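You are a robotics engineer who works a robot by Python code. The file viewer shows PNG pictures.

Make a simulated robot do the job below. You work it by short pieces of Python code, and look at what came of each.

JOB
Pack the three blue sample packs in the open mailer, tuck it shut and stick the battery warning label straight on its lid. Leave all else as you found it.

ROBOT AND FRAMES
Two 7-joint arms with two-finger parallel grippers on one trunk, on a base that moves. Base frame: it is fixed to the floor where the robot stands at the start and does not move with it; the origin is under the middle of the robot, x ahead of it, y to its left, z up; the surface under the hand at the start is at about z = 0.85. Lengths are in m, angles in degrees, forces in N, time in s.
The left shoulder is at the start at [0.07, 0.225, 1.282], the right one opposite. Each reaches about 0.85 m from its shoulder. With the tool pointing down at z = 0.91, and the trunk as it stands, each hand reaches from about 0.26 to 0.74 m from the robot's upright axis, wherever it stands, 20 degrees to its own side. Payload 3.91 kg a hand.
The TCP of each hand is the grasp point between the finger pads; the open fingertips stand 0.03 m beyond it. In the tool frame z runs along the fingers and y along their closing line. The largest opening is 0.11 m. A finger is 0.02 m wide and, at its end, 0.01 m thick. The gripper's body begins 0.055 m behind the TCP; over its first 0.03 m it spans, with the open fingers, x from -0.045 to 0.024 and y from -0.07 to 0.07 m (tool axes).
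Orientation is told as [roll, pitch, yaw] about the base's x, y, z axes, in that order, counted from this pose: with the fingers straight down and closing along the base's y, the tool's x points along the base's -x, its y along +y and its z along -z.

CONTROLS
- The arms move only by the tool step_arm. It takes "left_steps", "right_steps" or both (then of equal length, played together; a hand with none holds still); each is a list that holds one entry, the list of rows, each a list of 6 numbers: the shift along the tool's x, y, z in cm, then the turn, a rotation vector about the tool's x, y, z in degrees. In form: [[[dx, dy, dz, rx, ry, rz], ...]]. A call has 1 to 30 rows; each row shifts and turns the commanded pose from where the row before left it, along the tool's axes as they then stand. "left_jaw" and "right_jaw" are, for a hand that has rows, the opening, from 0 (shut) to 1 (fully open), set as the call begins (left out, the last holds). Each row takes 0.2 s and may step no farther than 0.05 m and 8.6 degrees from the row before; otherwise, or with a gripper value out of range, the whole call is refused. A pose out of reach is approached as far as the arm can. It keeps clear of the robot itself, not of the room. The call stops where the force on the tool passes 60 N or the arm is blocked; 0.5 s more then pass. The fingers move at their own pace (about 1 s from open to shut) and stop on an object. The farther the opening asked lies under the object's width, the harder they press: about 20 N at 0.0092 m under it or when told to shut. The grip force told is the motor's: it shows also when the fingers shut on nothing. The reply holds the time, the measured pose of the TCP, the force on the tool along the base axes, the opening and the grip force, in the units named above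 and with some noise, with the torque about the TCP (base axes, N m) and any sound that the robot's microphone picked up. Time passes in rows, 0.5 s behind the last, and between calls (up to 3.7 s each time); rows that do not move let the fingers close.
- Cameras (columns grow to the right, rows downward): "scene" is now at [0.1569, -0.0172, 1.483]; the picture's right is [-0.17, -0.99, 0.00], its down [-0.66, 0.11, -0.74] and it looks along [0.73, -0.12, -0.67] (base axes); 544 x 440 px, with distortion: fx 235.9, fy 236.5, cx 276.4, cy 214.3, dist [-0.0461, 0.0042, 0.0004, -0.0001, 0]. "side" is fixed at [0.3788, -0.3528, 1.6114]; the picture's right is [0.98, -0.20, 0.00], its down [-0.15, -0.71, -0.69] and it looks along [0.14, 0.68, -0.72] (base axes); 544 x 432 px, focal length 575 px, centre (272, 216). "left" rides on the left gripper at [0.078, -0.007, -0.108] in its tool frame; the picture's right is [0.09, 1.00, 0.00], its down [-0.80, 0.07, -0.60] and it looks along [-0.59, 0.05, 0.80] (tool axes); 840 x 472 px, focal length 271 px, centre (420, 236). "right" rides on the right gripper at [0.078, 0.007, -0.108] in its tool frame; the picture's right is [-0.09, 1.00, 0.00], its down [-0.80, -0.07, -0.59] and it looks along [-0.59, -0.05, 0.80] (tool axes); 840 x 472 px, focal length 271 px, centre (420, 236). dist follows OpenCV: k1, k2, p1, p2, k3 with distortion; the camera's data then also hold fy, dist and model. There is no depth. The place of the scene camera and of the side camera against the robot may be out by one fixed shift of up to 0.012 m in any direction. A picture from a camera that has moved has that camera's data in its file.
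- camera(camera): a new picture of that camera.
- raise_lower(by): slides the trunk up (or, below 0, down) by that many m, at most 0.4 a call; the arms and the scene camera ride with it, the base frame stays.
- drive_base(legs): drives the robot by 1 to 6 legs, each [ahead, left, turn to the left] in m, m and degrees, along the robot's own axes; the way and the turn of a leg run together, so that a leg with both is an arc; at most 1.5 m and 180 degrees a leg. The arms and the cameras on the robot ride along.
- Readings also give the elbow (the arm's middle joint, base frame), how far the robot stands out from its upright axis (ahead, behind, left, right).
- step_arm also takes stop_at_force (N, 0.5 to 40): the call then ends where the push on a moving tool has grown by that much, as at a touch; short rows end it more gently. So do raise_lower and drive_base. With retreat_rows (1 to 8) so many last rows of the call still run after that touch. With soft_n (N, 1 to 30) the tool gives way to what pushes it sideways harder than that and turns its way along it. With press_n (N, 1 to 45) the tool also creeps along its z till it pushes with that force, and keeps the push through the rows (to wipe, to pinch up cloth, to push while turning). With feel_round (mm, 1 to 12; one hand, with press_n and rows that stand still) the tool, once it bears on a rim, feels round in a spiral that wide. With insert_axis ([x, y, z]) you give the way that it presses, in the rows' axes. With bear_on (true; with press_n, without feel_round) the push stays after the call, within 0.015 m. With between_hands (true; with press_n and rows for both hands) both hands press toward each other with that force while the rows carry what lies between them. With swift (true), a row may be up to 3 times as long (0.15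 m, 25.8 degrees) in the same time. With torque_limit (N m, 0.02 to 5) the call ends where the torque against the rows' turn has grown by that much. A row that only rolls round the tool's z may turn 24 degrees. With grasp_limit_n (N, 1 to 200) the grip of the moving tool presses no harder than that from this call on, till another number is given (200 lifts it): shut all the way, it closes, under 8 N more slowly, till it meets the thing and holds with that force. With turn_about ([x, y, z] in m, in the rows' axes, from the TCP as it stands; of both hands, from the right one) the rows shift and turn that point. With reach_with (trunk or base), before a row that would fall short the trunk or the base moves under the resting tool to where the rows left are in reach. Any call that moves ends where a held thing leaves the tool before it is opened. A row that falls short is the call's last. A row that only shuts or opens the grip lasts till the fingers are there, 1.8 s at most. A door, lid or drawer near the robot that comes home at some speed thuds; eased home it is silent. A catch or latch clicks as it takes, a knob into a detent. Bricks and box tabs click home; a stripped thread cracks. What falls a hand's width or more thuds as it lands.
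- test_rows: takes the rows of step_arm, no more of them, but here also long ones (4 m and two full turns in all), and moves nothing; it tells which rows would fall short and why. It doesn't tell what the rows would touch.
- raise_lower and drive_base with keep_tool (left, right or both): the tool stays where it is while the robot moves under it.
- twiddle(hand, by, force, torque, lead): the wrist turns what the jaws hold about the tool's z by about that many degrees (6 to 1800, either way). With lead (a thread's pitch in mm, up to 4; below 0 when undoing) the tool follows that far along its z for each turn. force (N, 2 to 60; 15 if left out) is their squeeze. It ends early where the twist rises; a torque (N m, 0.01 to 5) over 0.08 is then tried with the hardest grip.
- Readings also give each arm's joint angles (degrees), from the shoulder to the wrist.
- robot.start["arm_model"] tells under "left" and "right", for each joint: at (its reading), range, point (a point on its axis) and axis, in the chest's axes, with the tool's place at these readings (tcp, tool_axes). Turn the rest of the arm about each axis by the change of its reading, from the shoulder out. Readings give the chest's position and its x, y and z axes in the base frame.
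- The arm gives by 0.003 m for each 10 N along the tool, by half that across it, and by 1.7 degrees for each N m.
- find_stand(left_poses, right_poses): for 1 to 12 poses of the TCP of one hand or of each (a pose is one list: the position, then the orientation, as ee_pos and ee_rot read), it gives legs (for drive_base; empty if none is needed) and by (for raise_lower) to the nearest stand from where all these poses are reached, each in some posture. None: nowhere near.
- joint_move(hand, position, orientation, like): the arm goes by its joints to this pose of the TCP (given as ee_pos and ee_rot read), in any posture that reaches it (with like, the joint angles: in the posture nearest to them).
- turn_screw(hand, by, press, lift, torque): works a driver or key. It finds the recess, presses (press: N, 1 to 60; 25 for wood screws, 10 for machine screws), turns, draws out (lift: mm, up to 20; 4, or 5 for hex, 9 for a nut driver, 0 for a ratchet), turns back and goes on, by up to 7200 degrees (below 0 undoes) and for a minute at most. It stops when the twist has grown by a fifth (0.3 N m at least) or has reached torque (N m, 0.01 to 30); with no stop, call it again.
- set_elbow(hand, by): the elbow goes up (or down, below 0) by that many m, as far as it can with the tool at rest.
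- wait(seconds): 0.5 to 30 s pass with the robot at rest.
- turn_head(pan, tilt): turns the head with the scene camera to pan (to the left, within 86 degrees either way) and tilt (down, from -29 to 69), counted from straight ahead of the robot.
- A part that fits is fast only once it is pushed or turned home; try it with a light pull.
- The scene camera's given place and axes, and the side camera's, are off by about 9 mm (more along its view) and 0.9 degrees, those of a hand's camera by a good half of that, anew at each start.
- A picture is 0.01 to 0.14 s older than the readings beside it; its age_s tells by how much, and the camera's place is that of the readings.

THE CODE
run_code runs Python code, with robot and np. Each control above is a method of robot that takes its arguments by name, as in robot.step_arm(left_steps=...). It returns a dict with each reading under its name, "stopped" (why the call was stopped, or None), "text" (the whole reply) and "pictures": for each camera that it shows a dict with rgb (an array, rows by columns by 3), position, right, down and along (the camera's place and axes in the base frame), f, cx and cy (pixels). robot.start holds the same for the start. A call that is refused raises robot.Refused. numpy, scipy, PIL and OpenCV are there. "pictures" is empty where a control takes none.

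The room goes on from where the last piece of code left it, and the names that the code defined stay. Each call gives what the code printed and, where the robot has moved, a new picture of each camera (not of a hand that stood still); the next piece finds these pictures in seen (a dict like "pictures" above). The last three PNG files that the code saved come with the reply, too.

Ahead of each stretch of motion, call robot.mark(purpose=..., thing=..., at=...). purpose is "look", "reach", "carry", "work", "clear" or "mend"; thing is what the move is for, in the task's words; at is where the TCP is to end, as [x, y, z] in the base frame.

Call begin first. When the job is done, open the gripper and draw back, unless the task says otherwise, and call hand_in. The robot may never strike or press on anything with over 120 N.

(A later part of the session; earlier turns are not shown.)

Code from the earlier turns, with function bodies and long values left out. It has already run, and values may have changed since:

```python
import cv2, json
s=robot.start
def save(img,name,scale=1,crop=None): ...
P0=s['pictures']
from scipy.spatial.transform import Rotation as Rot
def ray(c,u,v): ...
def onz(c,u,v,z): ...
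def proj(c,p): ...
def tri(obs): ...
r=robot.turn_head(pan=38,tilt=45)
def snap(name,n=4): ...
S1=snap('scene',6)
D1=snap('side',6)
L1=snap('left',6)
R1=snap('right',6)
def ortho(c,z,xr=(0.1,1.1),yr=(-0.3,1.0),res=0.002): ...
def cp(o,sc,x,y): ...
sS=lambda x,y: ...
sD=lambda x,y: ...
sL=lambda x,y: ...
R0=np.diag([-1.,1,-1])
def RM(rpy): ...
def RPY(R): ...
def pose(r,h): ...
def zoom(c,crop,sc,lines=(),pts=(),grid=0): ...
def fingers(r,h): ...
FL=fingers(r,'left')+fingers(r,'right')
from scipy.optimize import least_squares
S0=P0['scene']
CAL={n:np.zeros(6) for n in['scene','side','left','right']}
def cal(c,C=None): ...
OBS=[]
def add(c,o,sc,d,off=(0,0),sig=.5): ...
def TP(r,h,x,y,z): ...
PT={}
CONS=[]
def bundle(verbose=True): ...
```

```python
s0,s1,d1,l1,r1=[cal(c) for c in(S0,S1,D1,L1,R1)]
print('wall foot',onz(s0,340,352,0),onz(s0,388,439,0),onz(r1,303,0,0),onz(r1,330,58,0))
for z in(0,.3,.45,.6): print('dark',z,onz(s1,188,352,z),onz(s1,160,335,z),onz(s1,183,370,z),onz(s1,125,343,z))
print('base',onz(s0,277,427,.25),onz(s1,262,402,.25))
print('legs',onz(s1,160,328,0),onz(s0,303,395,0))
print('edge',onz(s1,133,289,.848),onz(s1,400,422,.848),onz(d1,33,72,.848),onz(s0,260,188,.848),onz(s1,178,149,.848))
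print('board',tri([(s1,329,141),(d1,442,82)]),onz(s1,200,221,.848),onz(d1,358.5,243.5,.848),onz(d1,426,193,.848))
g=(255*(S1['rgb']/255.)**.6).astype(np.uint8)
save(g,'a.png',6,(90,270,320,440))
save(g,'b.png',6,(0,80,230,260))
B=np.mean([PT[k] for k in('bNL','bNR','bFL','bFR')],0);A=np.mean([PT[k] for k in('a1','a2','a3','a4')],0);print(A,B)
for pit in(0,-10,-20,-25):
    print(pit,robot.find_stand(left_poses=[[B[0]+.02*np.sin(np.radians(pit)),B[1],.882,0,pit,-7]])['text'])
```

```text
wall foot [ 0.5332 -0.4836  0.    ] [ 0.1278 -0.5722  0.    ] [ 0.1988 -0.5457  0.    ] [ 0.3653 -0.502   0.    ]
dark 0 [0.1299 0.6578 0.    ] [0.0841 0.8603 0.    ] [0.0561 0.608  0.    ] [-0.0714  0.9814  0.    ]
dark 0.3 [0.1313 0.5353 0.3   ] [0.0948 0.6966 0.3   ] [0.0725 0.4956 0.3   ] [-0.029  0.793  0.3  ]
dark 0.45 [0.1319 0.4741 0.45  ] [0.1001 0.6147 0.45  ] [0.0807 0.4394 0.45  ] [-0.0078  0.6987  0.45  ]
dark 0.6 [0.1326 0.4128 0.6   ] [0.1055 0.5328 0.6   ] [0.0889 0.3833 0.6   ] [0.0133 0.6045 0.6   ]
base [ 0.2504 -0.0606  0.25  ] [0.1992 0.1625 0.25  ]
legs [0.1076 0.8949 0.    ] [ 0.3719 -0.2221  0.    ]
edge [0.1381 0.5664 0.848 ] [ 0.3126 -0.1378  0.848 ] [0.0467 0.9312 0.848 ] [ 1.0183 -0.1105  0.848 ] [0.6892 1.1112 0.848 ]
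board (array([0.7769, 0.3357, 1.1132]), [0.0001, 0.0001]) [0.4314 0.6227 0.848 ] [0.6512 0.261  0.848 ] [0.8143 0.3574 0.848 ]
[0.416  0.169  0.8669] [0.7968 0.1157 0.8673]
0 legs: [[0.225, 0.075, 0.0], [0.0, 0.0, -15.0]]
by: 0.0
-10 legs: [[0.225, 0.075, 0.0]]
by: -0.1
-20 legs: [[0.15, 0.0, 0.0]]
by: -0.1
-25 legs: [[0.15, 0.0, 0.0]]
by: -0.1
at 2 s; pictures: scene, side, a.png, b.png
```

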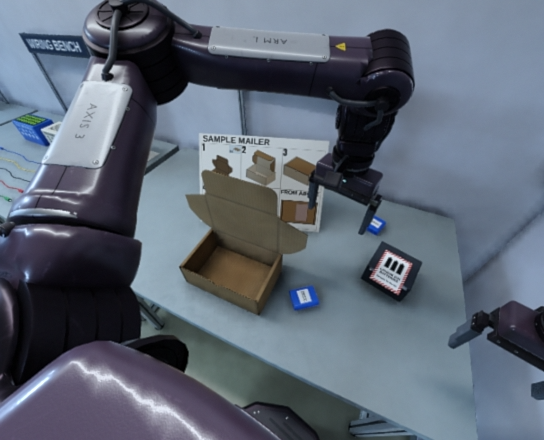

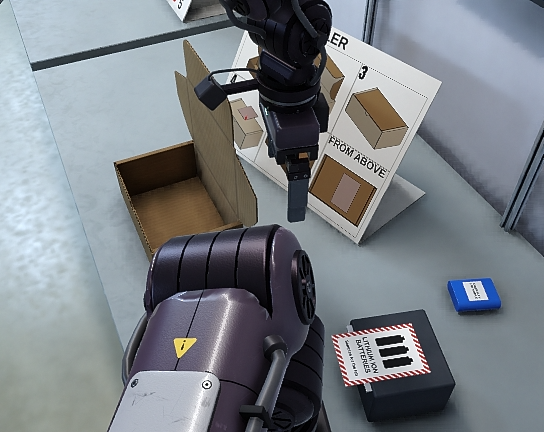

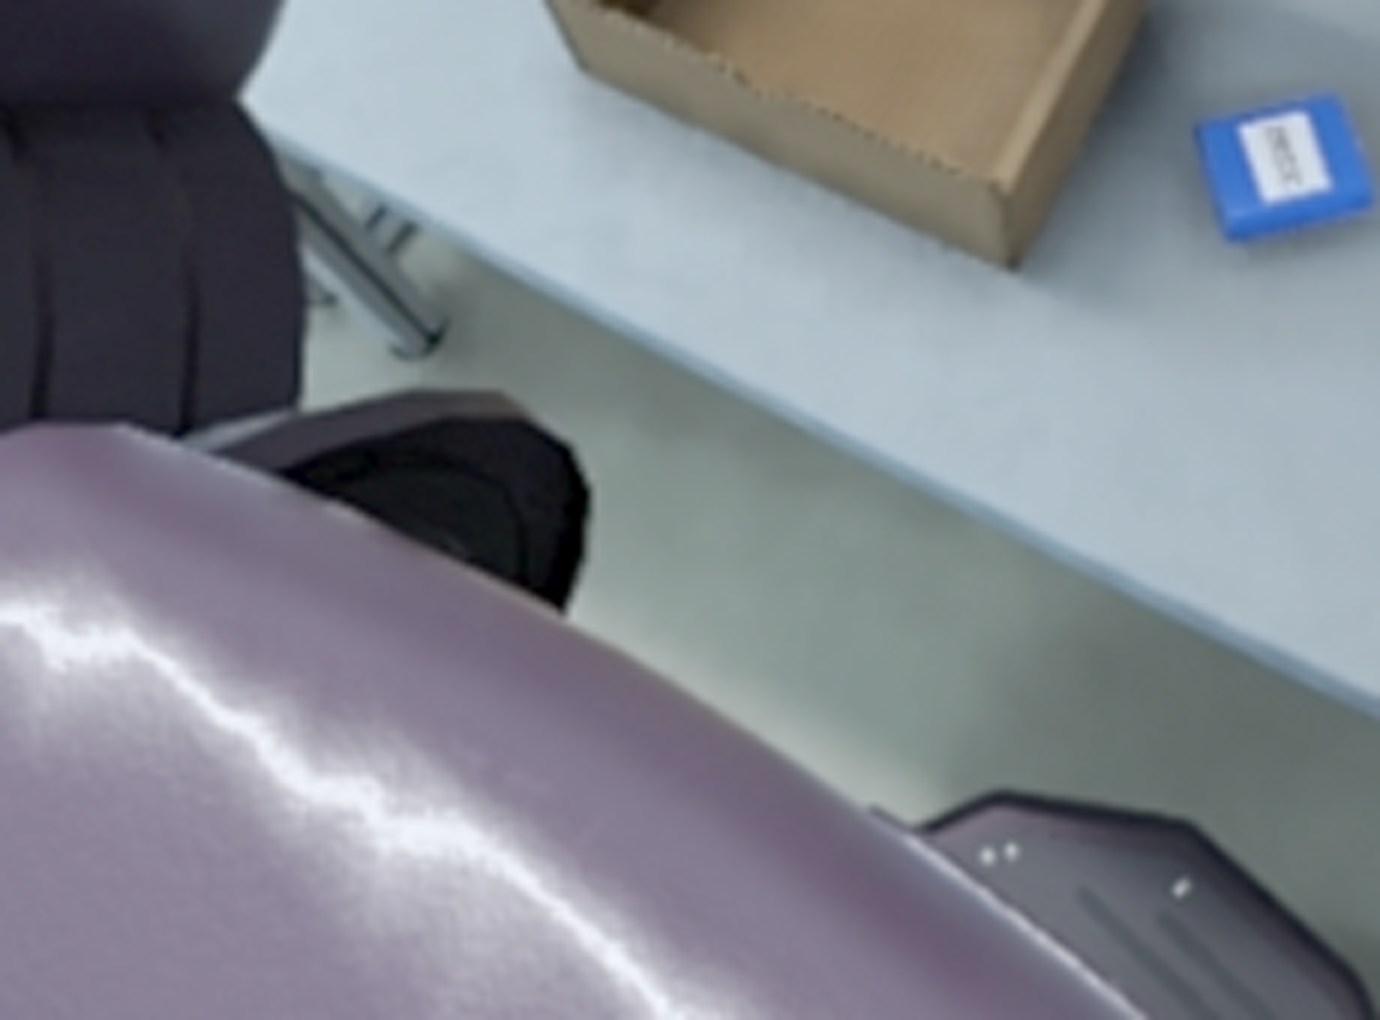

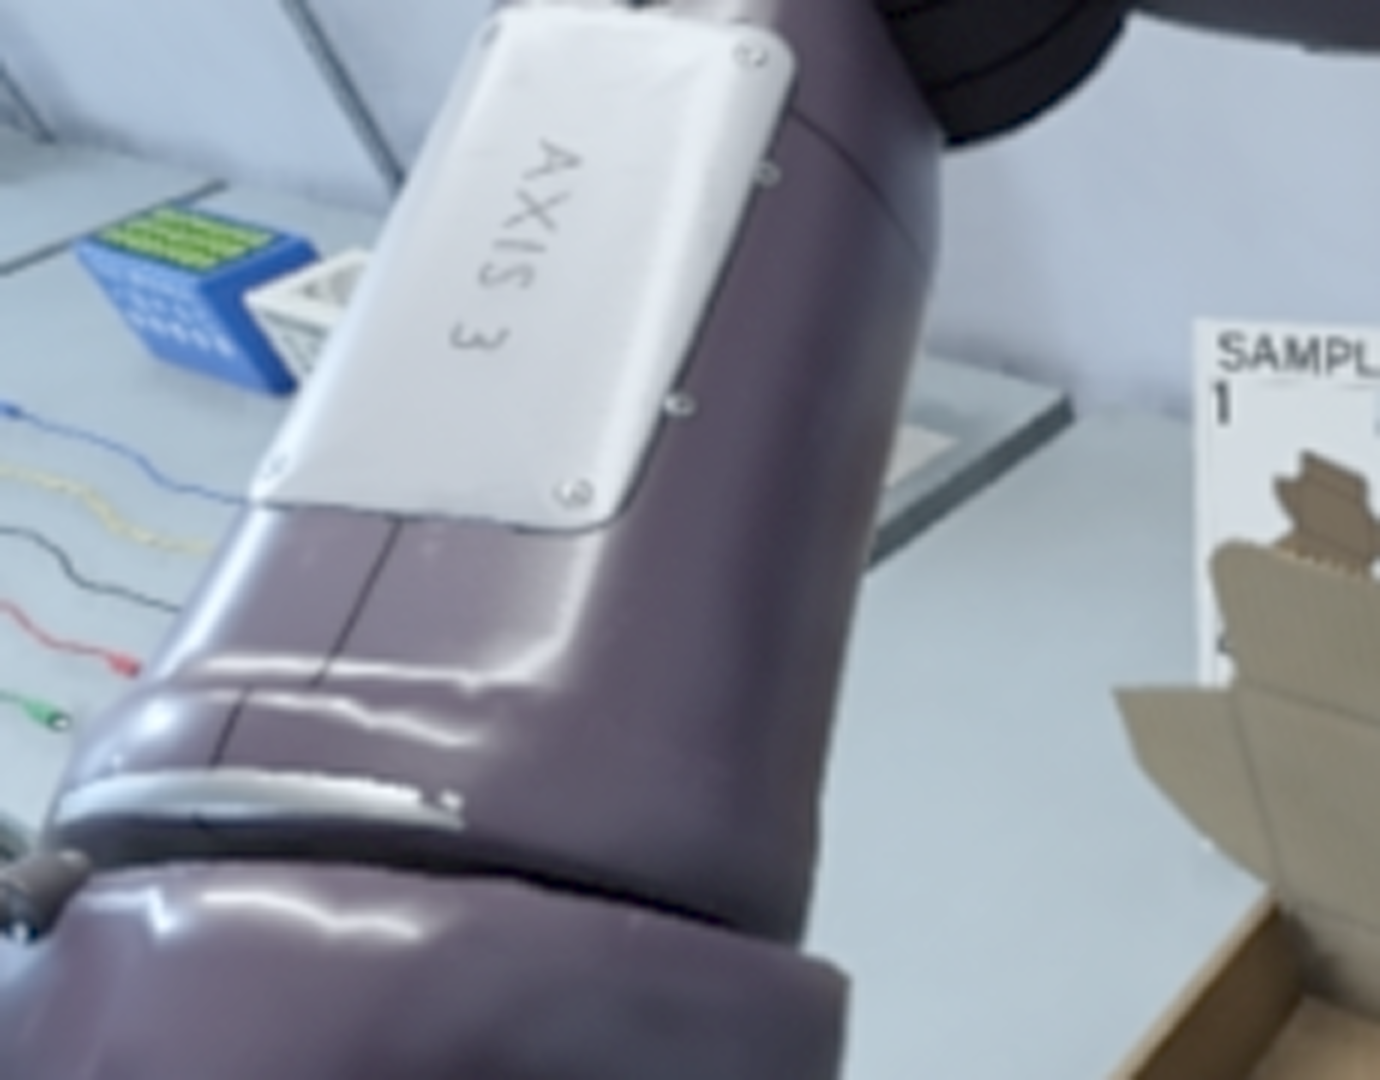

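```python
AM=s['arm_model']
def rodr(a,t):
    K=np.array([[0,-a[2],a[1]],[a[2],0,-a[0]],[-a[1],a[0],0]]);return np.eye(3)+np.sin(t)*K+(1-np.cos(t))*K@K
AMn={h:{k:np.array(v,float) for k,v in AM[h].items()} for h in AM}
def fk(h,q):
    m=AMn[h];R=np.eye(3);t=np.zeros(3);P=[];Ax=[]
    for i in range(7):
        a=m['axis'][i]/np.linalg.norm(m['axis'][i]);p=m['point'][i]
        P.append(R@p+t);Ax.append(R@a)
        Ri=rodr(a,np.radians(q[i]-m['at'][i]));t=t+R@(p-Ri@p);R=R@Ri
    return R@m['tcp']+t,R@m['tool_axes'].T,np.array(P),np.array(Ax)
def Rz(d): return rodr([0,0,1],np.radians(d))
def chest(st): # x,y,heading,dz
    R=Rz(st[2]);return np.array([st[0],st[1],1.2819+st[3]])+R@[.0033,-.0034,0],R@rodr([0,1,0],.0042)
def ik(h,st,p,R,q0=None,it=120):
    cpos,cR=chest(st);pl=cR.T@(np.array(p)-cpos)-[.004,0,-.002];Rl=cR.T@R
    m=AMn[h];lo,hi=m['range'].T;q=np.array(m['at'] if q0 is None else q0,float)
    for k in range(it):
        t,Rr,P,Ax=fk(h,q)
        e=np.r_[pl-t,.2*Rot.from_matrix(Rl@Rr.T).as_rotvec()]
        J=np.vstack([np.cross(Ax,t-P).T,.2*Ax.T])
        g=(np.exp(-(q-lo)/10)-np.exp(-(hi-q)/10))*(.08 if k<it-15 else 0)
        act=np.ones(7)
        for _ in range(3):
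            Ja=J*act;Jp=Ja.T@np.linalg.inv(Ja@Ja.T+1e-4*np.eye(6))
            dq=Jp@e+(np.eye(7)-Jp@Ja)@(g*act)
            bad=((q<=lo+1e-6)&(dq<0))|((q>=hi-1e-6)&(dq>0))
            if not bad.any():break
            act[bad]=0
        dq*=min(1,.25/max(1e-9,np.abs(dq).max()))
        q=np.clip(q+np.degrees(dq),lo,hi)
    t,Rr,P,Ax=fk(h,q)
    err=np.linalg.norm(pl-t)+.2*np.linalg.norm(Rot.from_matrix(Rl@Rr.T).as_rotvec())
    return q,err,np.minimum(q-lo,hi-q).min(),(cR@P.T).T+cpos
for e in(2,10,20,30,45,60,90,144):
    q=AMn['left']['at'].copy();q[3]=e;P=fk('left',q)[2];q[4]=0;P2=fk('left',q)[2];print(e,np.linalg.norm(P[5]-P[1]),np.linalg.norm(P2[5]-P2[1]),np.linalg.norm(P[4]-P[1]))
for st in[(0.03,.24,35,0),(0.05,.2,30,0),(0.05,.2,30,-.08),(.08,.15,14,-.08),(.06,.2,40,0)]:
    for pit in(0,-15,-25):
        R=RM([0,pit,-7]);p=np.array([B[0],B[1],.858])-R[:,2]*.022
        q,e,mg,P=ik('right',st,p,R);print(st,pit,q.round(0),round(e,4),round(mg),P[3])
```

```text
2 0.5985084882184271 0.6607696837838397 0.5857788125781792
10 0.5991214320442829 0.6611624145508871 0.5864269394994635
20 0.595848143637816 0.6571621643754818 0.5832230000377897
30 0.5881125864146156 0.6482026770638311 0.5755833421337087
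45 0.5682873596925794 0.6256284440240774 0.5559434814500781
60 0.5389272299053678 0.5924598688045711 0.526798991664973
90 0.4539205848593846 0.49687437979786686 0.44215133598454637
144 0.23361776657048142 0.24863458558102966 0.21928281419898826
(0.03, 0.24, 35, 0) 0 [  82.   40. -125.   28.  -62.   31.  130.] 0.0 22 [0.5137 0.0804 1.2382]
(0.03, 0.24, 35, 0) -15 [  83.   59. -111.   61.  -54.   -1.  137.] 0.0 30 [ 0.4971 -0.0124  1.2546]
(0.03, 0.24, 35, 0) -25 [  81.   65. -109.   72.  -47.  -15.  140.] 0.0 32 [ 0.4841 -0.0419  1.2526]
(0.05, 0.2, 30, 0) 0 [  83.   30. -125.   29.  -63.   30.  135.] 0.0 21 [0.5201 0.0506 1.2385]
(0.05, 0.2, 30, 0) -15 [  83.   48. -110.   60.  -57.   -4.  142.] 0.0 27 [ 0.5124 -0.0383  1.2494]
(0.05, 0.2, 30, 0) -25 [  80.   53. -106.   71.  -51.  -19.  144.] 0.0 28 [ 0.5024 -0.0675  1.2431]
(0.05, 0.2, 30, -0.08) 0 [  96.   36. -127.   41.  -70.   28.  136.] 0.0 14 [0.523  0.0225 1.2151]
(0.05, 0.2, 30, -0.08) -15 [  96.   51. -114.   67.  -64.   -1.  145.] 0.0 20 [ 0.5094 -0.0541  1.2151]
(0.05, 0.2, 30, -0.08) -25 [  92.   57. -109.   78.  -60.  -17.  147.] 0.0 24 [ 0.4988 -0.0832  1.2033]
(0.08, 0.15, 14, -0.08) 0 [  92.    0. -147.   25.  -58.   51.  151.] 0.0085 0 [0.49   0.0279 1.1957]
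(0.08, 0.15, 14, -0.08) -15 [  92.   16. -113.   49.  -65.    4.  147.] 0.0 19 [ 0.5017 -0.0491  1.2056]
(0.08, 0.15, 14, -0.08) -25 [  89.   24. -105.   62.  -63.  -15.  149.] 0.0 21 [ 0.4999 -0.0871  1.1918]
(0.06, 0.2, 40, 0) 0 [  86.   56. -117.   52.  -64.   16.  138.] 0.0 20 [0.5513 0.0032 1.2602]
(0.06, 0.2, 40, 0) -15 [  83.   68. -110.   74.  -56.   -8.  144.] 0.0 28 [ 0.5322 -0.0541  1.2603]
(0.06, 0.2, 40, 0) -25 [  81.   72. -109.   83.  -49.  -21.  146.] 0.0 26 [ 0.5216 -0.0751  1.2575]
at 2 s; pictures: none, as the robot has not moved
```

```python
from scipy.spatial.transform import Slerp
from scipy.ndimage import gaussian_filter1d
LAST=dict(r)
def upd(x):
    global LAST
    if 'left_ee_pos' in x: LAST=x
    return x
def cur(h): return pose(LAST,h)
def stand():
    x,y,hd=LAST['robot x, y, heading'];return (x,y,hd,LAST['chest position'][2]-1.2819)
def dense(W,step,ang,blend):
    # W: list of (p,R); parameter in units of rows; corners rounded
    T=[0]
    for a,b in zip(W[:-1],W[1:]):
        T.append(T[-1]+max(np.linalg.norm(b[0]-a[0])/step,np.degrees(Rot.from_matrix(a[1].T@b[1]).magnitude())/ang,1e-3))
    t=np.linspace(0,T[-1],600);P=np.stack([np.interp(t,T,[w[0][i] for w in W]) for i in range(3)],1)
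    Q=Slerp(T,Rot.from_matrix([w[1] for w in W]))(t).as_quat()
    for i in range(1,len(Q)):
        if Q[i]@Q[i-1]<0:Q[i]*=-1
    if blend and len(W)>2:
        sg=min(blend/T[-1]*600,120);X=np.hstack([P,Q]);Xp=np.vstack([2*X[0]-X[:0:-1],X,2*X[-1]-X[-2::-1]])
        X=gaussian_filter1d(Xp,sg,axis=0)[599:1199];P,Q=X[:,:3],X[:,3:]
    return T[-1],P,Q
def sample(D,n,ease=True):
    _,P,Q=D;w=np.ones(n)
    if ease and n>=5: w[0]=w[-1]=.35;w[1]=w[-2]=.75
    f=np.cumsum(w)/w.sum()*599;ix=np.arange(600)
    return [(np.array([np.interp(x,ix,P[:,i]) for i in range(3)]),Rot.from_quat([np.interp(x,ix,Q[:,i]) for i in range(4)]).as_matrix()) for x in f]
def torows(st,S):
    p,R=st;rows=[]
    for p2,R2 in S:
        rows.append([float(v) for v in np.r_[R.T@(p2-p)*100,np.degrees(Rot.from_matrix(R.T@R2).as_rotvec())]]);p,R=p2,R2
    return rows
def W_(w): return (np.array(w[0],float),np.array(w[1]) if np.shape(w[1])==(3,3) else RM(w[1]))
def plan(left=None,right=None,step=.04,ang=8,blend=.7,hold=0,n=None,start=None):
    st={h:(start or {}).get(h,cur(h)) for h in('left','right')}
    D={h:dense([st[h]]+[W_(w) for w in W],step,ang,blend) for h,W in(('left',left),('right',right)) if W}
    T=max(d[0] for d in D.values())
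    n=max(n or 0,int(np.ceil(T+1.8)) if T>3 else int(np.ceil(T)))
    S={h:sample(d,n) for h,d in D.items()}
    return {h+'_steps':[torows(st[h],S[h])+[[0.]*6]*hold] for h in D},S
def brief(x,hs=('left','right')):
    print('t',x['t'],'stopped:',x['stopped'],'| base',x['robot x, y, heading'],'chest z',x['chest position'][2])
    for h in hs: print(' ',h,x[h+'_ee_pos'],x[h+'_ee_rot'],'F',x[h+'_contact_force'],'T',x[h+'_ft_torque'],'open',x[h+'_opening'],x[h+'_finger_force'],'q',x[h+'_joint angles'])
    known=('t:','left_','right_','trunk t','robot x','stands out','chest ','head pan')
    for l in x['text'].splitlines():
        if not l.startswith(known) or 'mean' in l: print('  >',l)
def go(left=None,right=None,step=.04,ang=8,blend=.7,hold=0,n=None,start=None,**kw):
    a,S=plan(left,right,step,ang,blend,hold,n,start);N=len(next(iter(a.values()))[0])
    for i in range(0,N,30):
        x=upd(robot.step_arm(**{k:[v[0][i:i+30]] for k,v in a.items()},**kw))
        if x['stopped']:break
    brief(x,list(S));return x
def test(left=None,right=None,**kw):
    a,S=plan(left,right,**kw);N=len(next(iter(a.values()))[0])
    if N>30:
        ix=np.linspace(0,len(next(iter(S.values())))-1,30).round().astype(int)
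        a={h+'_steps':[torows(cur(h),[S[h][i] for i in ix])] for h in S}
    print(N,'rows:',robot.test_rows(**a)['text'])
ZT=.848
YB=13.8;HC=(PT['BLt']+PT['BRt'])/2
def bx(u,v,w): return HC+Rz(YB)@np.array([u,v,w])   # u to the back, v left, w up; origin hinge middle
print(HC,bx(-.07,-.058,0))
test(left=[([.405,.16,1.0],[0,0,51]),([A[0],A[1],.882],[0,0,51])])
test(right=[([.405,.13,1.0],[0,0,51]),([A[0],A[1],.882],[0,0,51]),([.39,.17,1.0],[0,0,60]),(bx(-.075,-.058,.07),[0,0,104]),(bx(-.075,-.058,-.048),[0,0,104])])
print(ik('left',stand(),[A[0],A[1],.882],RM([0,0,51]))[:3])
print(ik('right',stand(),[A[0],A[1],.882],RM([0,0,51])))
print(ik('right',stand(),bx(-.075,-.058,-.048),RM([0,0,104])))
```

```text
[0.422  0.3826 0.9341] [0.3678 0.3096 0.9341]
12 rows: left hand would fall short: row 4, 5, 6, 7, 8 (row 4: joint 5, 7 at its end (1 is at the shoulder); short by 0.016 m and 5.0 degrees; another posture of the arm reaches the last pose; with reach_with the robot looks for a place from which the rows are in reach)
25 rows: right hand would fall short: row 9, 10, 11, 12, 14, 15, 16, 17, 18, 19, 20, 21, 22, 23, 24, 25 (row 9: the arm would meet the other arm; short by 0.024 m and 3.0 degrees; no clear posture reaches the last pose from here; it does with the base 0.0 m ahead and 0.2 to the left; with reach_with the robot looks for a place from which the rows are in reach)
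(array([ 30.0895,  44.7978, -44.1619, 103.9994, -84.    , -34.8283,
       172.    ]), np.float64(0.0664272204296345), np.float64(0.0))
(array([  81.9962,  -22.7212, -110.3979,   55.5375,  -71.5525,    3.4935,
        119.1578]), np.float64(2.4175147494912657e-16), np.float64(0.27879521095433546), array([[ 0.0704, -0.1555,  1.2821],
       [ 0.0704, -0.2255,  1.2821],
       [ 0.1526, -0.1907,  1.2705],
       [ 0.3362, -0.0922,  1.2377],
       [ 0.4075,  0.1698,  1.1488],
       [ 0.412 ,  0.169 ,  1.074 ],
       [ 0.412 ,  0.1689,  1.019 ]]))
(array([ 53.2679, -23.    , -76.4005,  50.7752, -78.1512, -40.4501,
        48.2789]), np.float64(0.11135128069372825), np.float64(0.0), array([[ 0.0704, -0.1555,  1.2821],
       [ 0.0704, -0.2255,  1.2821],
       [ 0.1367, -0.1903,  1.2326],
       [ 0.2884, -0.0903,  1.1253],
       [ 0.3987,  0.1723,  1.104 ],
       [ 0.3559,  0.2027,  1.0505],
       [ 0.356 ,  0.2102,  0.996 ]]))
at 2 s; pictures: scene, side
```

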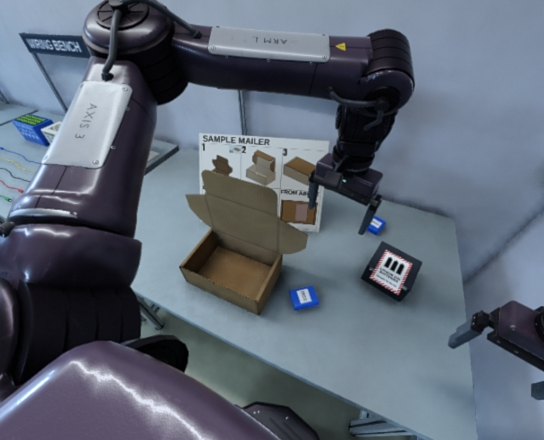

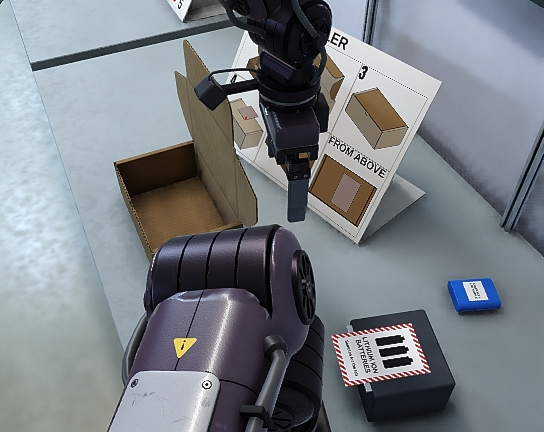

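```python
tg=[([B[0],B[1],.882],83),([A[0],A[1],.882],51),(bx(-.072,-.058,-.048),104),(bx(-.072,0,-.048),104),(bx(-.085,0,.06),104)]
for st in[(.12,.12,25,0),(.08,.2,28,0),(.08,.25,28,0),(.06,.22,35,0),(.1,.25,20,0),(.06,.28,30,0),(.04,.2,40,0)]:
    print(st,'edge',round(.273-st[0]*.973-st[1]*.23,3))
    for p,y in tg:
        q,e,mg,P=ik('right',st,p,RM([0,0,y]),it=70);print('   ',q.round(0),round(e,4),round(mg),'elbow',P[3].round(2),'j5',P[4].round(3))
```

```text
(0.12, 0.12, 25, 0) edge 0.129
    [  89.   25. -124.   51.  -61.   20.   63.] 0.0 23 elbow [ 0.58 -0.04  1.27] j5 [0.772 0.128 1.144]
    [  88.   25. -118.  123.  -66.  -17.  160.] 0.0 12 elbow [ 0.58 -0.04  1.26] j5 [0.431 0.179 1.146]
    [  92.   -6. -117.  102.  -63.   -3.  118.] 0.0 17 elbow [0.53 0.11 1.28] j5 [0.365 0.31  1.153]
    [  89.  -15. -114.   88.  -66.   -1.  114.] 0.0 8 elbow [0.5  0.15 1.27] j5 [0.349 0.364 1.153]
    [ 110.  -14. -108.  100.  -64.   15.  126.] 0.0 9 elbow [0.48 0.14 1.38] j5 [0.323 0.345 1.258]
(0.08, 0.2, 28, 0) edge 0.149
    [  88.   36. -124.   46.  -62.   22.   52.] 0.0 22 elbow [0.55 0.01 1.26] j5 [0.773 0.134 1.143]
    [  88.   50. -122.  131.  -65.  -22.  143.] 0.0 13 elbow [ 0.53 -0.07  1.26] j5 [0.44  0.174 1.143]
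    [  94.   13. -121.  118.  -61.  -10.  115.] 0.0 23 elbow [0.53 0.12 1.29] j5 [0.373 0.315 1.152]
    [  94.    3. -119.  108.  -61.   -5.  117.] 0.0 23 elbow [0.51 0.17 1.29] j5 [0.353 0.368 1.153]
    [ 113.    4. -113.  119.  -61.   10.  128.] 0.0 23 elbow [0.49 0.16 1.39] j5 [0.327 0.35  1.26 ]
(0.08, 0.25, 28, 0) edge 0.138
    [  88.   42. -124.   49.  -61.   21.   48.] 0.0 23 elbow [0.54 0.02 1.26] j5 [0.776 0.134 1.144]
    [  85.   65. -121.  135.  -65.  -26.  132.] 0.0 9 elbow [ 0.5  -0.09  1.26] j5 [0.446 0.169 1.141]
    [  93.   22. -123.  126.  -62.  -16.  113.] 0.0 18 elbow [0.54 0.13 1.28] j5 [0.379 0.319 1.15 ]
    [  94.   10. -121.  117.  -61.  -10.  118.] 0.0 23 elbow [0.53 0.19 1.29] j5 [0.358 0.372 1.152]
    [ 114.   11. -114.  129.  -61.    7.  129.] 0.0 15 elbow [0.51 0.18 1.39] j5 [0.331 0.353 1.261]
(0.06, 0.22, 35, 0) edge 0.164
    [  88.   48. -123.   48.  -62.   21.   48.] 0.0 22 elbow [0.54 0.02 1.26] j5 [0.776 0.134 1.144]
    [  85.   69. -121.  135.  -65.  -26.  134.] 0.0 9 elbow [ 0.5  -0.08  1.26] j5 [0.445 0.17  1.142]
    [  93.   28. -123.  124.  -62.  -15.  113.] 0.0 20 elbow [0.54 0.13 1.29] j5 [0.378 0.318 1.151]
    [  94.   16. -121.  116.  -61.   -9.  118.] 0.0 23 elbow [0.52 0.19 1.29] j5 [0.358 0.371 1.152]
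    [ 114.   17. -116.  128.  -62.    7.  129.] 0.0 16 elbow [0.51 0.17 1.39] j5 [0.33  0.353 1.261]
(0.1, 0.25, 20, 0) edge 0.118
    [  88.   30. -125.   45.  -62.   23.   49.] 0.0 22 elbow [0.54 0.02 1.26] j5 [0.774 0.136 1.143]
    [  87.   51. -122.  133.  -65.  -24.  137.] 0.0 11 elbow [ 0.51 -0.08  1.26] j5 [0.443 0.172 1.142]
    [  93.   11. -122.  122.  -61.  -13.  113.] 0.0 22 elbow [0.54 0.13 1.29] j5 [0.375 0.318 1.151]
    [  93.   -0. -119.  113.  -62.   -8.  116.] 0.0 22 elbow [0.52 0.18 1.29] j5 [0.356 0.371 1.152]
    [ 113.    1. -110.  125.  -61.    9.  128.] 0.0 19 elbow [0.5  0.17 1.4 ] j5 [0.329 0.352 1.26 ]
(0.06, 0.28, 30, 0) edge 0.15
    [  86.   44. -124.   42.  -62.   25.   42.] 0.0 22 elbow [0.53 0.06 1.26] j5 [0.776 0.139 1.142]
    [  84.   78. -120.  136.  -64.  -26.  121.] 0.0 8 elbow [ 0.44 -0.1   1.26] j5 [0.445 0.162 1.141]
    [  91.   34. -123.  130.  -63.  -19.  107.] 0.0 14 elbow [0.53 0.11 1.28] j5 [0.383 0.32  1.149]
    [  93.   20. -122.  122.  -61.  -13.  114.] 0.0 22 elbow [0.53 0.18 1.29] j5 [0.362 0.374 1.151]
    [ 114.   21. -116.  135.  -62.    4.  126.] 0.0 9 elbow [0.51 0.17 1.39] j5 [0.332 0.356 1.261]
(0.04, 0.2, 40, 0) edge 0.188
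    [  87.   50. -124.   44.  -62.   24.   47.] 0.0 22 elbow [0.54 0.03 1.26] j5 [0.774 0.136 1.143]
    [  85.   74. -120.  134.  -64.  -24.  134.] 0.0 10 elbow [ 0.5  -0.08  1.26] j5 [0.444 0.169 1.142]
    [  93.   33. -123.  123.  -62.  -14.  112.] 0.0 21 elbow [0.54 0.12 1.28] j5 [0.378 0.317 1.151]
    [  94.   22. -121.  115.  -61.   -9.  116.] 0.0 23 elbow [0.52 0.18 1.29] j5 [0.358 0.37  1.152]
    [ 114.   22. -118.  127.  -62.    7.  127.] 0.0 17 elbow [0.5  0.16 1.39] j5 [0.33  0.352 1.261]
at 2 s; pictures: none, as the robot has not moved
```

```python
robot.mark(purpose='reach',thing='far blue sample pack',at=[float(B[0]),float(B[1]),.882])
x=upd(robot.drive_base(legs=[[0.085,0.08,22]]));brief(x)
def snapc(n,k=4):
    c=snap(n,k);c['name']=n;return c
S2,D2,L2,R2=[snapc(n) for n in('scene','side','left','right')]
```

```text
t 3.6 stopped: None | base [0.0655, 0.0937, 22.2] chest z 1.2815
  left [0.464, 0.4336, 1.135] [0.0, 0.1, 22.0] F [-0.5, -1.0, 0.7] T [-0.04, 0.01, 0.0] open 0.11 0.1 q [122.6, 34.1, -112.2, 97.7, -83.8, 25.9, 149.7]
  right [0.5102, 0.0908, 1.0861] [0.0, 0.3, 22.0] F [0.6, 0.2, -0.5] T [-0.01, -0.03, 0.0] open 0.1099 0.1 q [115.5, 45.5, -105.6, 119.9, -83.8, 16.7, 162.8]
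at 4 s; pictures: scene, right, left, side
```

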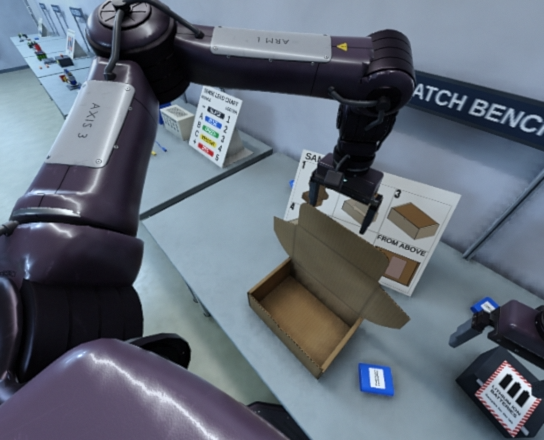

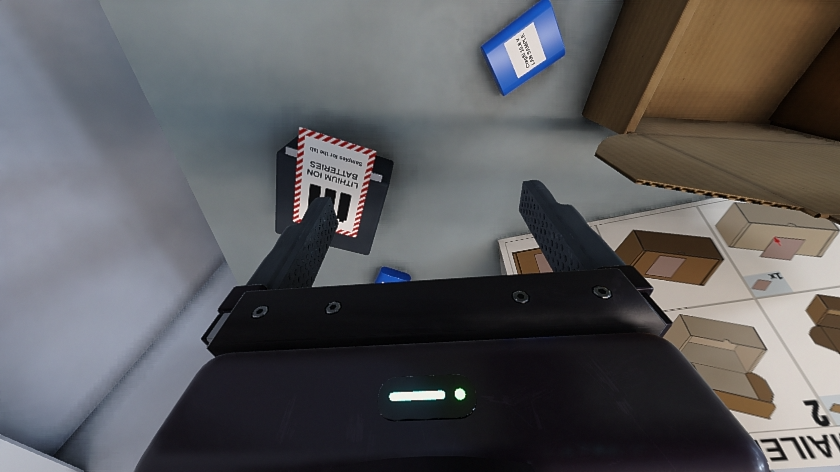

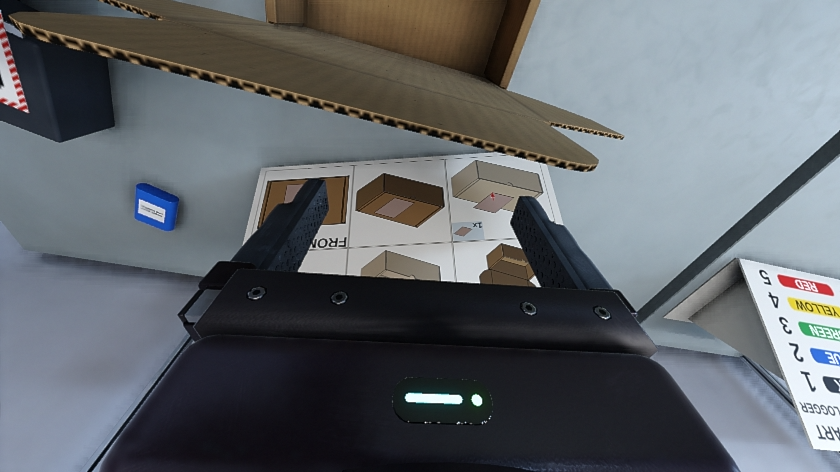

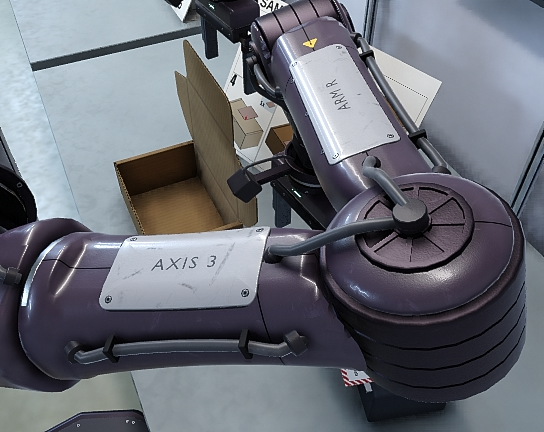

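```python
s2,d2,l2,r2=[cal(c) for c in(S2,D2,L2,R2)];X2=dict(LAST)
print(onz(s2,291,184,.86))
save(np.hstack([zoom(S2,(260,140,330,240),9),zoom(L2,(120,160,200,260),9)]),'a.png')
save(zoom(R2,(260,0,660,300),4),'b.png')
save(zoom(L2,(240,0,640,300),4),'c.png')
```

```text
[0.6245 0.8368 0.86  ]
at 4 s; pictures: a.png, b.png, c.png
```

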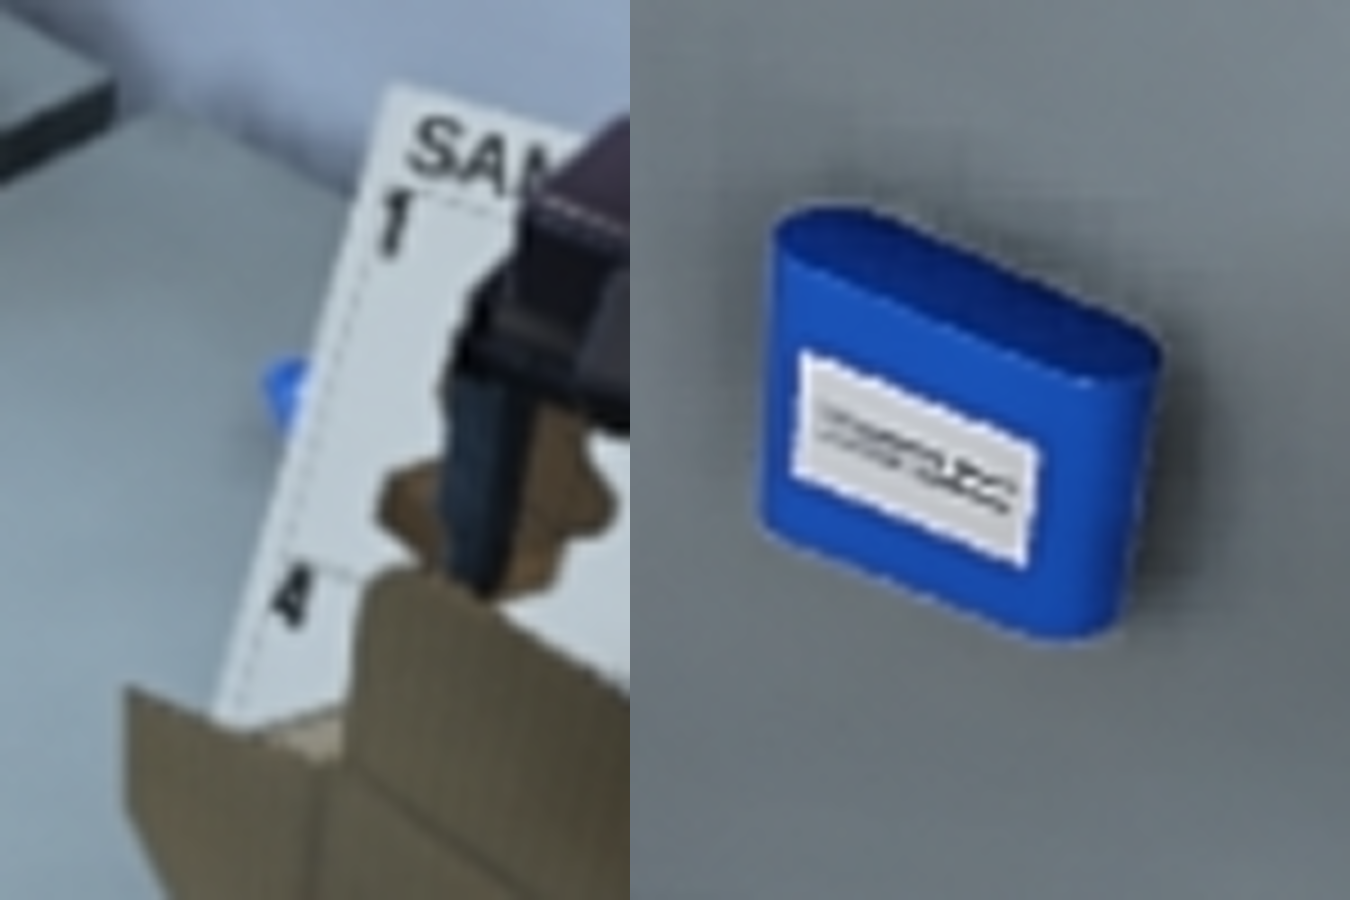

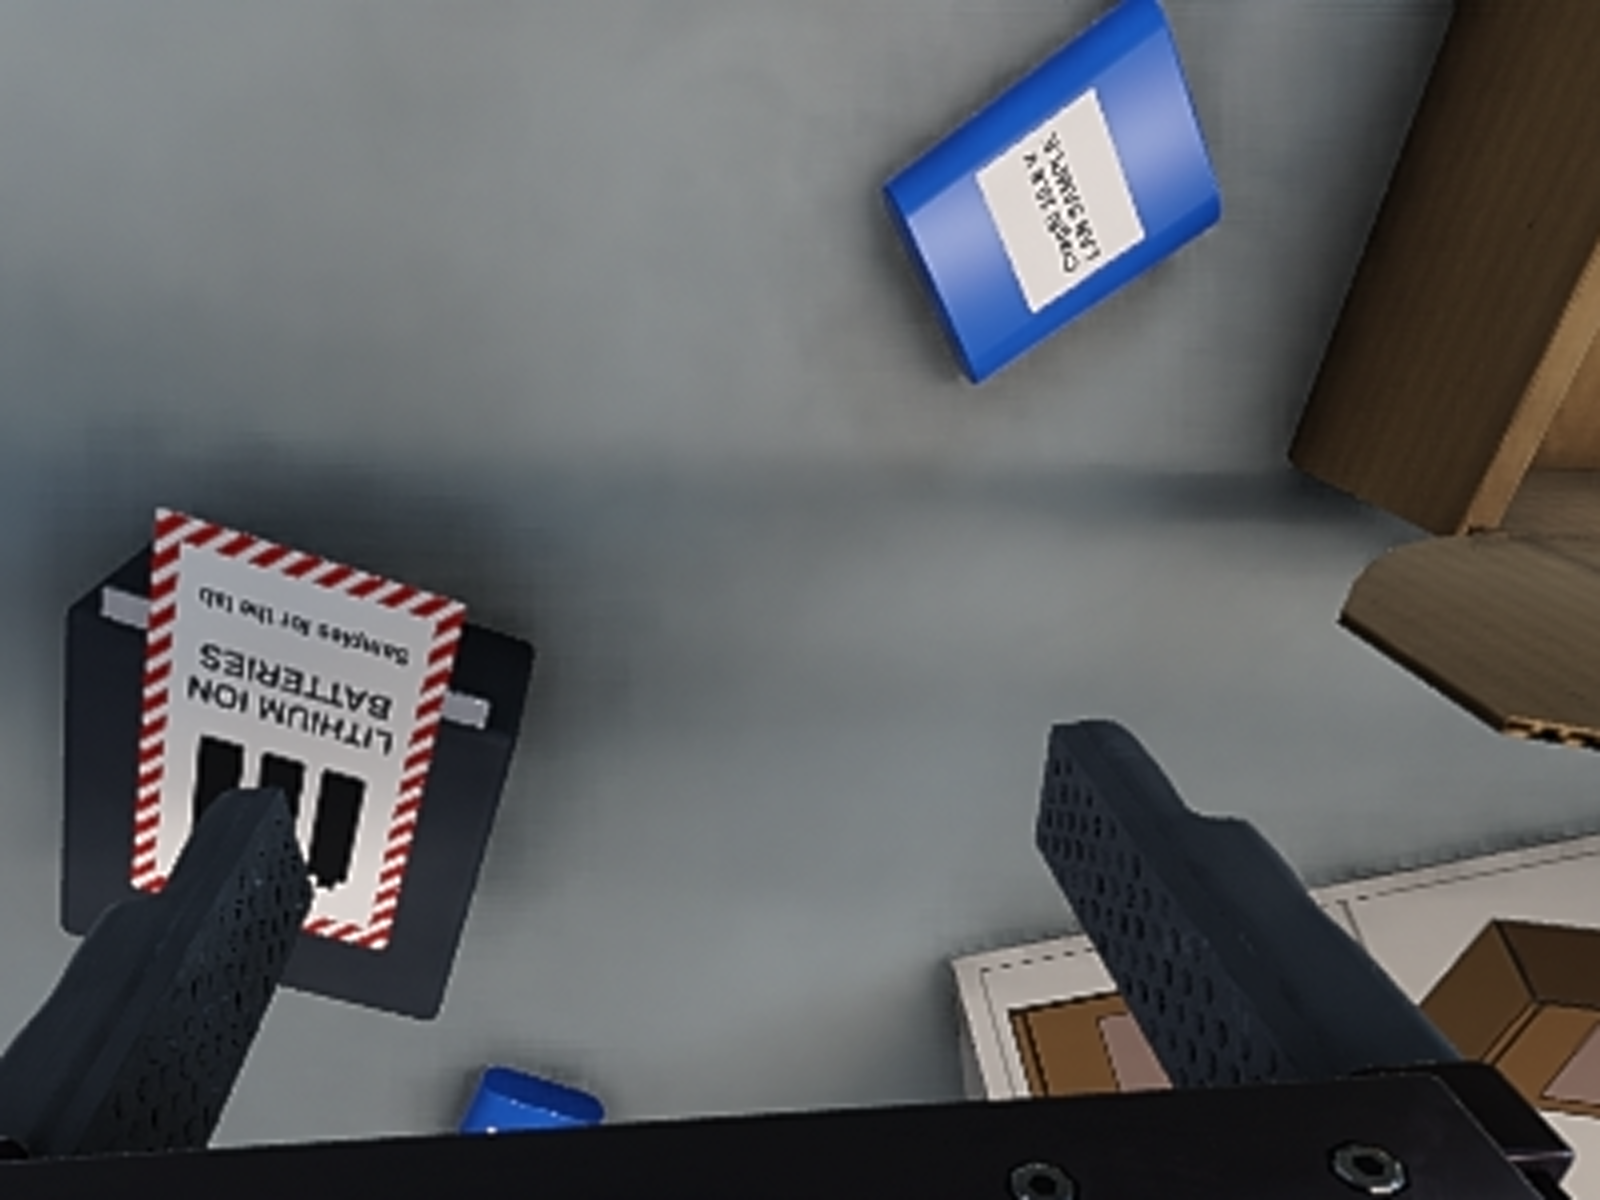

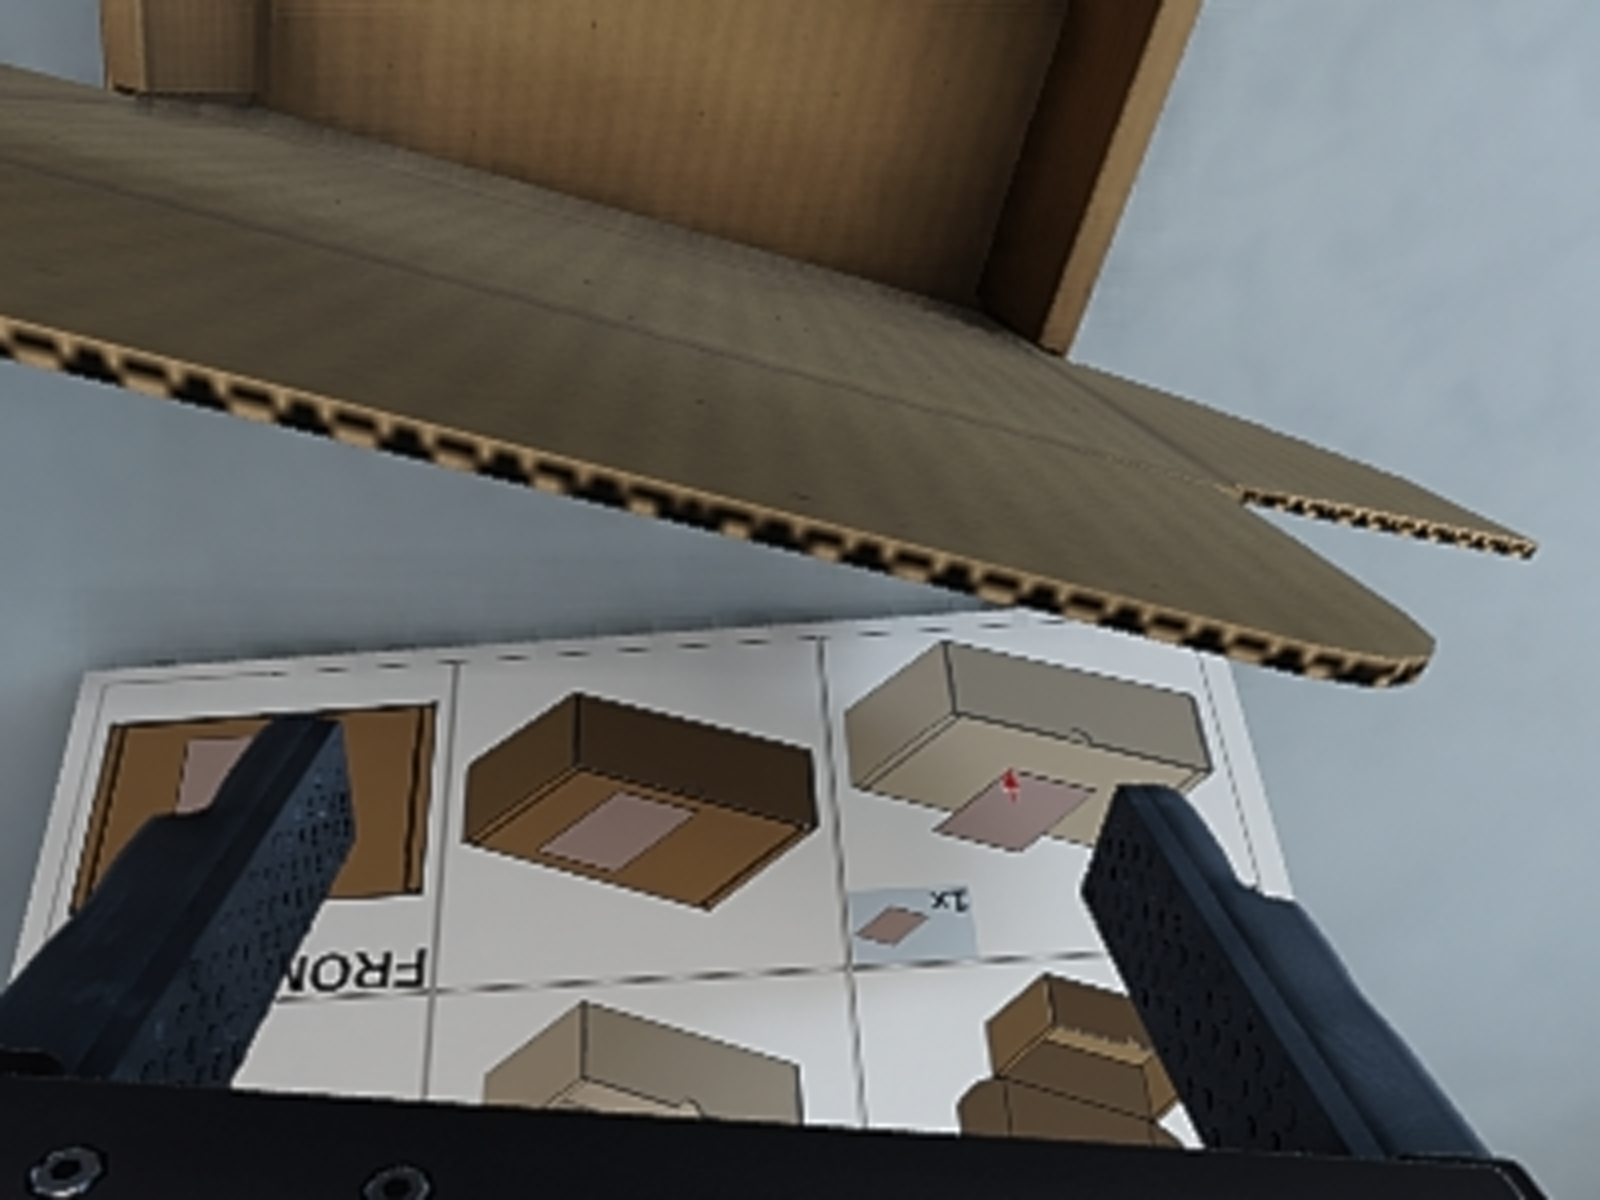

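```python
add(L2,(120,160),9,dict(bNR=(803,349),bNL=(1040,443),bFL=(1025,570),bFR=(791,474)),off=(630,0))
add(R2,(260,0),4,dict(a1=(1092,88),a2=(975,173),a3=(1033,314),a4=(1145,235),lbNR=(155,506),lbNL=(467,604),lbFL=(387,950),lbFR=(131,884),BRt=(1457,535),dR2=(1341,620),dR1=(1503,727),pBR=(1009,1010)))
add(L2,(240,0),4,dict(BLt=(1071,358),BRt=(105,91),dL1=(1534,551),pBR=(112,724),pBL=(437,704),pTL=(422,893),flBL=(975,297)))
for k in('BLt','BRt','a1','a3','lbNL','lbNR','bNL'): print(k,PT[k])
bundle()
B=np.mean([PT[k] for k in('bNL','bNR','bFL','bFR')],0);A=np.mean([PT[k] for k in('a1','a2','a3','a4')],0)
ang=lambda v:np.degrees(np.arctan2(v[1],v[0]))
print(A,B,ang(PT['bFL']+PT['bFR']-PT['bNL']-PT['bNR']),ang(PT['bFL']-PT['bFR']+PT['bNL']-PT['bNR']),ang(PT['a2']+PT['a3']-PT['a1']-PT['a4']),ang(PT['a4']+PT['a3']-PT['a1']-PT['a2']))
test(right=[([.66,.09,1.07],[0,0,50]),([B[0]-.01,B[1],.97],[0,0,83]),([B[0],B[1],.882],[0,0,83])])
```

```text
BLt [0.3945 0.4962 0.934 ]
BRt [0.4494 0.2691 0.9342]
a1 [0.3929 0.1646 0.8663]
a3 [0.4391 0.1733 0.8677]
lbNL [0.5379 0.0494 0.922 ]
lbNR [ 0.5357 -0.028   0.9226]
bNL [0.7837 0.1361 0.8666]
rms 0.6393028690493567
  big left flBL [-0.3105 -3.9718]
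scene [1.0999 1.1715 4.6748] [-0.2696  0.7641 -0.3556]
side [-2.3916  3.0369  2.3859] [-0.2311 -0.352  -0.5014]
left [-1.4729 -0.129  -0.1487] [-0.2626  0.2513 -0.1588]
right [-4.4498 -1.2071 -3.2634] [-0.2249 -0.0338  0.1088]
[ 0.4405 -6.1296 -2.1884]
BLt [0.3935 0.498  0.9308]
BRt [0.4502 0.269  0.9335]
FLt [0.2498 0.4608 0.9314]
FRb [0.3064 0.2351 0.8506]
FRt [0.3069 0.2361 0.9285]
a1 [0.3936 0.1641 0.8665]
a2 [0.4171 0.1447 0.8673]
a3 [0.4397 0.173  0.8678]
a4 [0.416  0.1923 0.8666]
bFL [0.8139 0.1323 0.8686]
bFR [0.8097 0.0955 0.8684]
bNL [0.7824 0.1358 0.8683]
bNR [0.7792 0.0993 0.8678]
dL1 [0.3798 0.5586 1.0415]
dL2 [0.3766 0.5495 1.0053]
dR1 [0.4656 0.2099 1.0447]
dR2 [0.4657 0.21   0.9972]
flBL [0.3933 0.4853 0.8555]
lbFL [0.6542 0.0466 0.9227]
lbFR [ 0.6513 -0.0309  0.9244]
lbNL [0.5388 0.0491 0.9217]
lbNR [ 0.5368 -0.0281  0.9224]
lidTL [0.3967 0.4828 1.0736]
lidTR [0.4481 0.2842 1.0728]
pBL [0.589  0.3804 0.8743]
pBR [0.6505 0.2769 0.8759]
pTL [0.6216 0.4007 0.9402]
pTR [0.6835 0.2972 0.9412]
tab [ 0.3464 -0.2791  0.8534]
[0.4166 0.1685 0.8671] [0.7963 0.1157 0.8683] -6.741948192984015 84.18141972329647 -39.36266568692851 51.44571545040224
12 rows: right hand would fall short: row 10, 11, 12 (row 10: joint 3 at its end (1 is at the shoulder); short by 0.01 m and 0.0 degrees; another posture of the arm reaches the last pose; with reach_with the robot looks for a place from which the rows are in reach)
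at 4 s; pictures: scene, side
```

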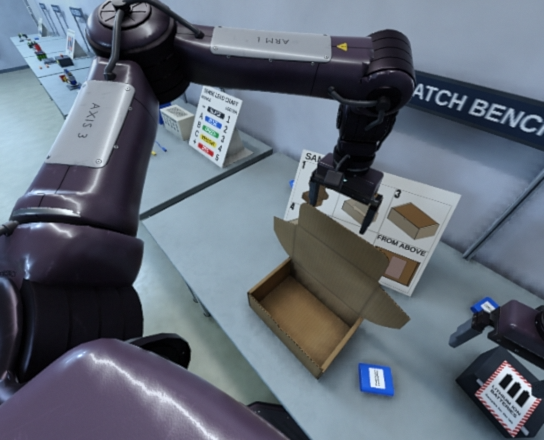

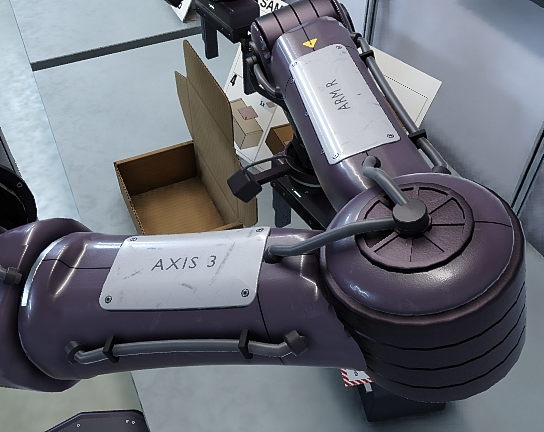

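```python
def Rlean(yaw,lean,dirdeg): # fingers lean by 'lean' toward horizontal direction dirdeg
    d=np.radians(dirdeg);return rodr([np.sin(d),-np.cos(d),0],np.radians(lean))@RM([0,0,yaw])
ZT=.849
for ln in(3,4,6):
    R=Rlean(83.7,ln,15);p=np.array([B[0],B[1],.859])-R[:,2]*.024
    print(ln,p,R[:,2]);test(right=[([.66,.09,1.07],[0,0,50]),(p-R[:,2]*.08,R),(p,R)])
```

```text
3 [0.7951 0.1154 0.883 ] [ 0.0506  0.0135 -0.9986]
12 rows: right hand would fall short: row 12 (row 12: joint 3 at its end (1 is at the shoulder); short by 0.007 m and 0.0 degrees; another posture of the arm reaches the last pose; with reach_with the robot looks for a place from which the rows are in reach)
4 [0.7947 0.1153 0.8829] [ 0.0674  0.0181 -0.9976]
12 rows: every row is in reach
6 [0.7939 0.1151 0.8829] [ 0.101   0.0271 -0.9945]
12 rows: every row is in reach
at 4 s; pictures: scene, side
```

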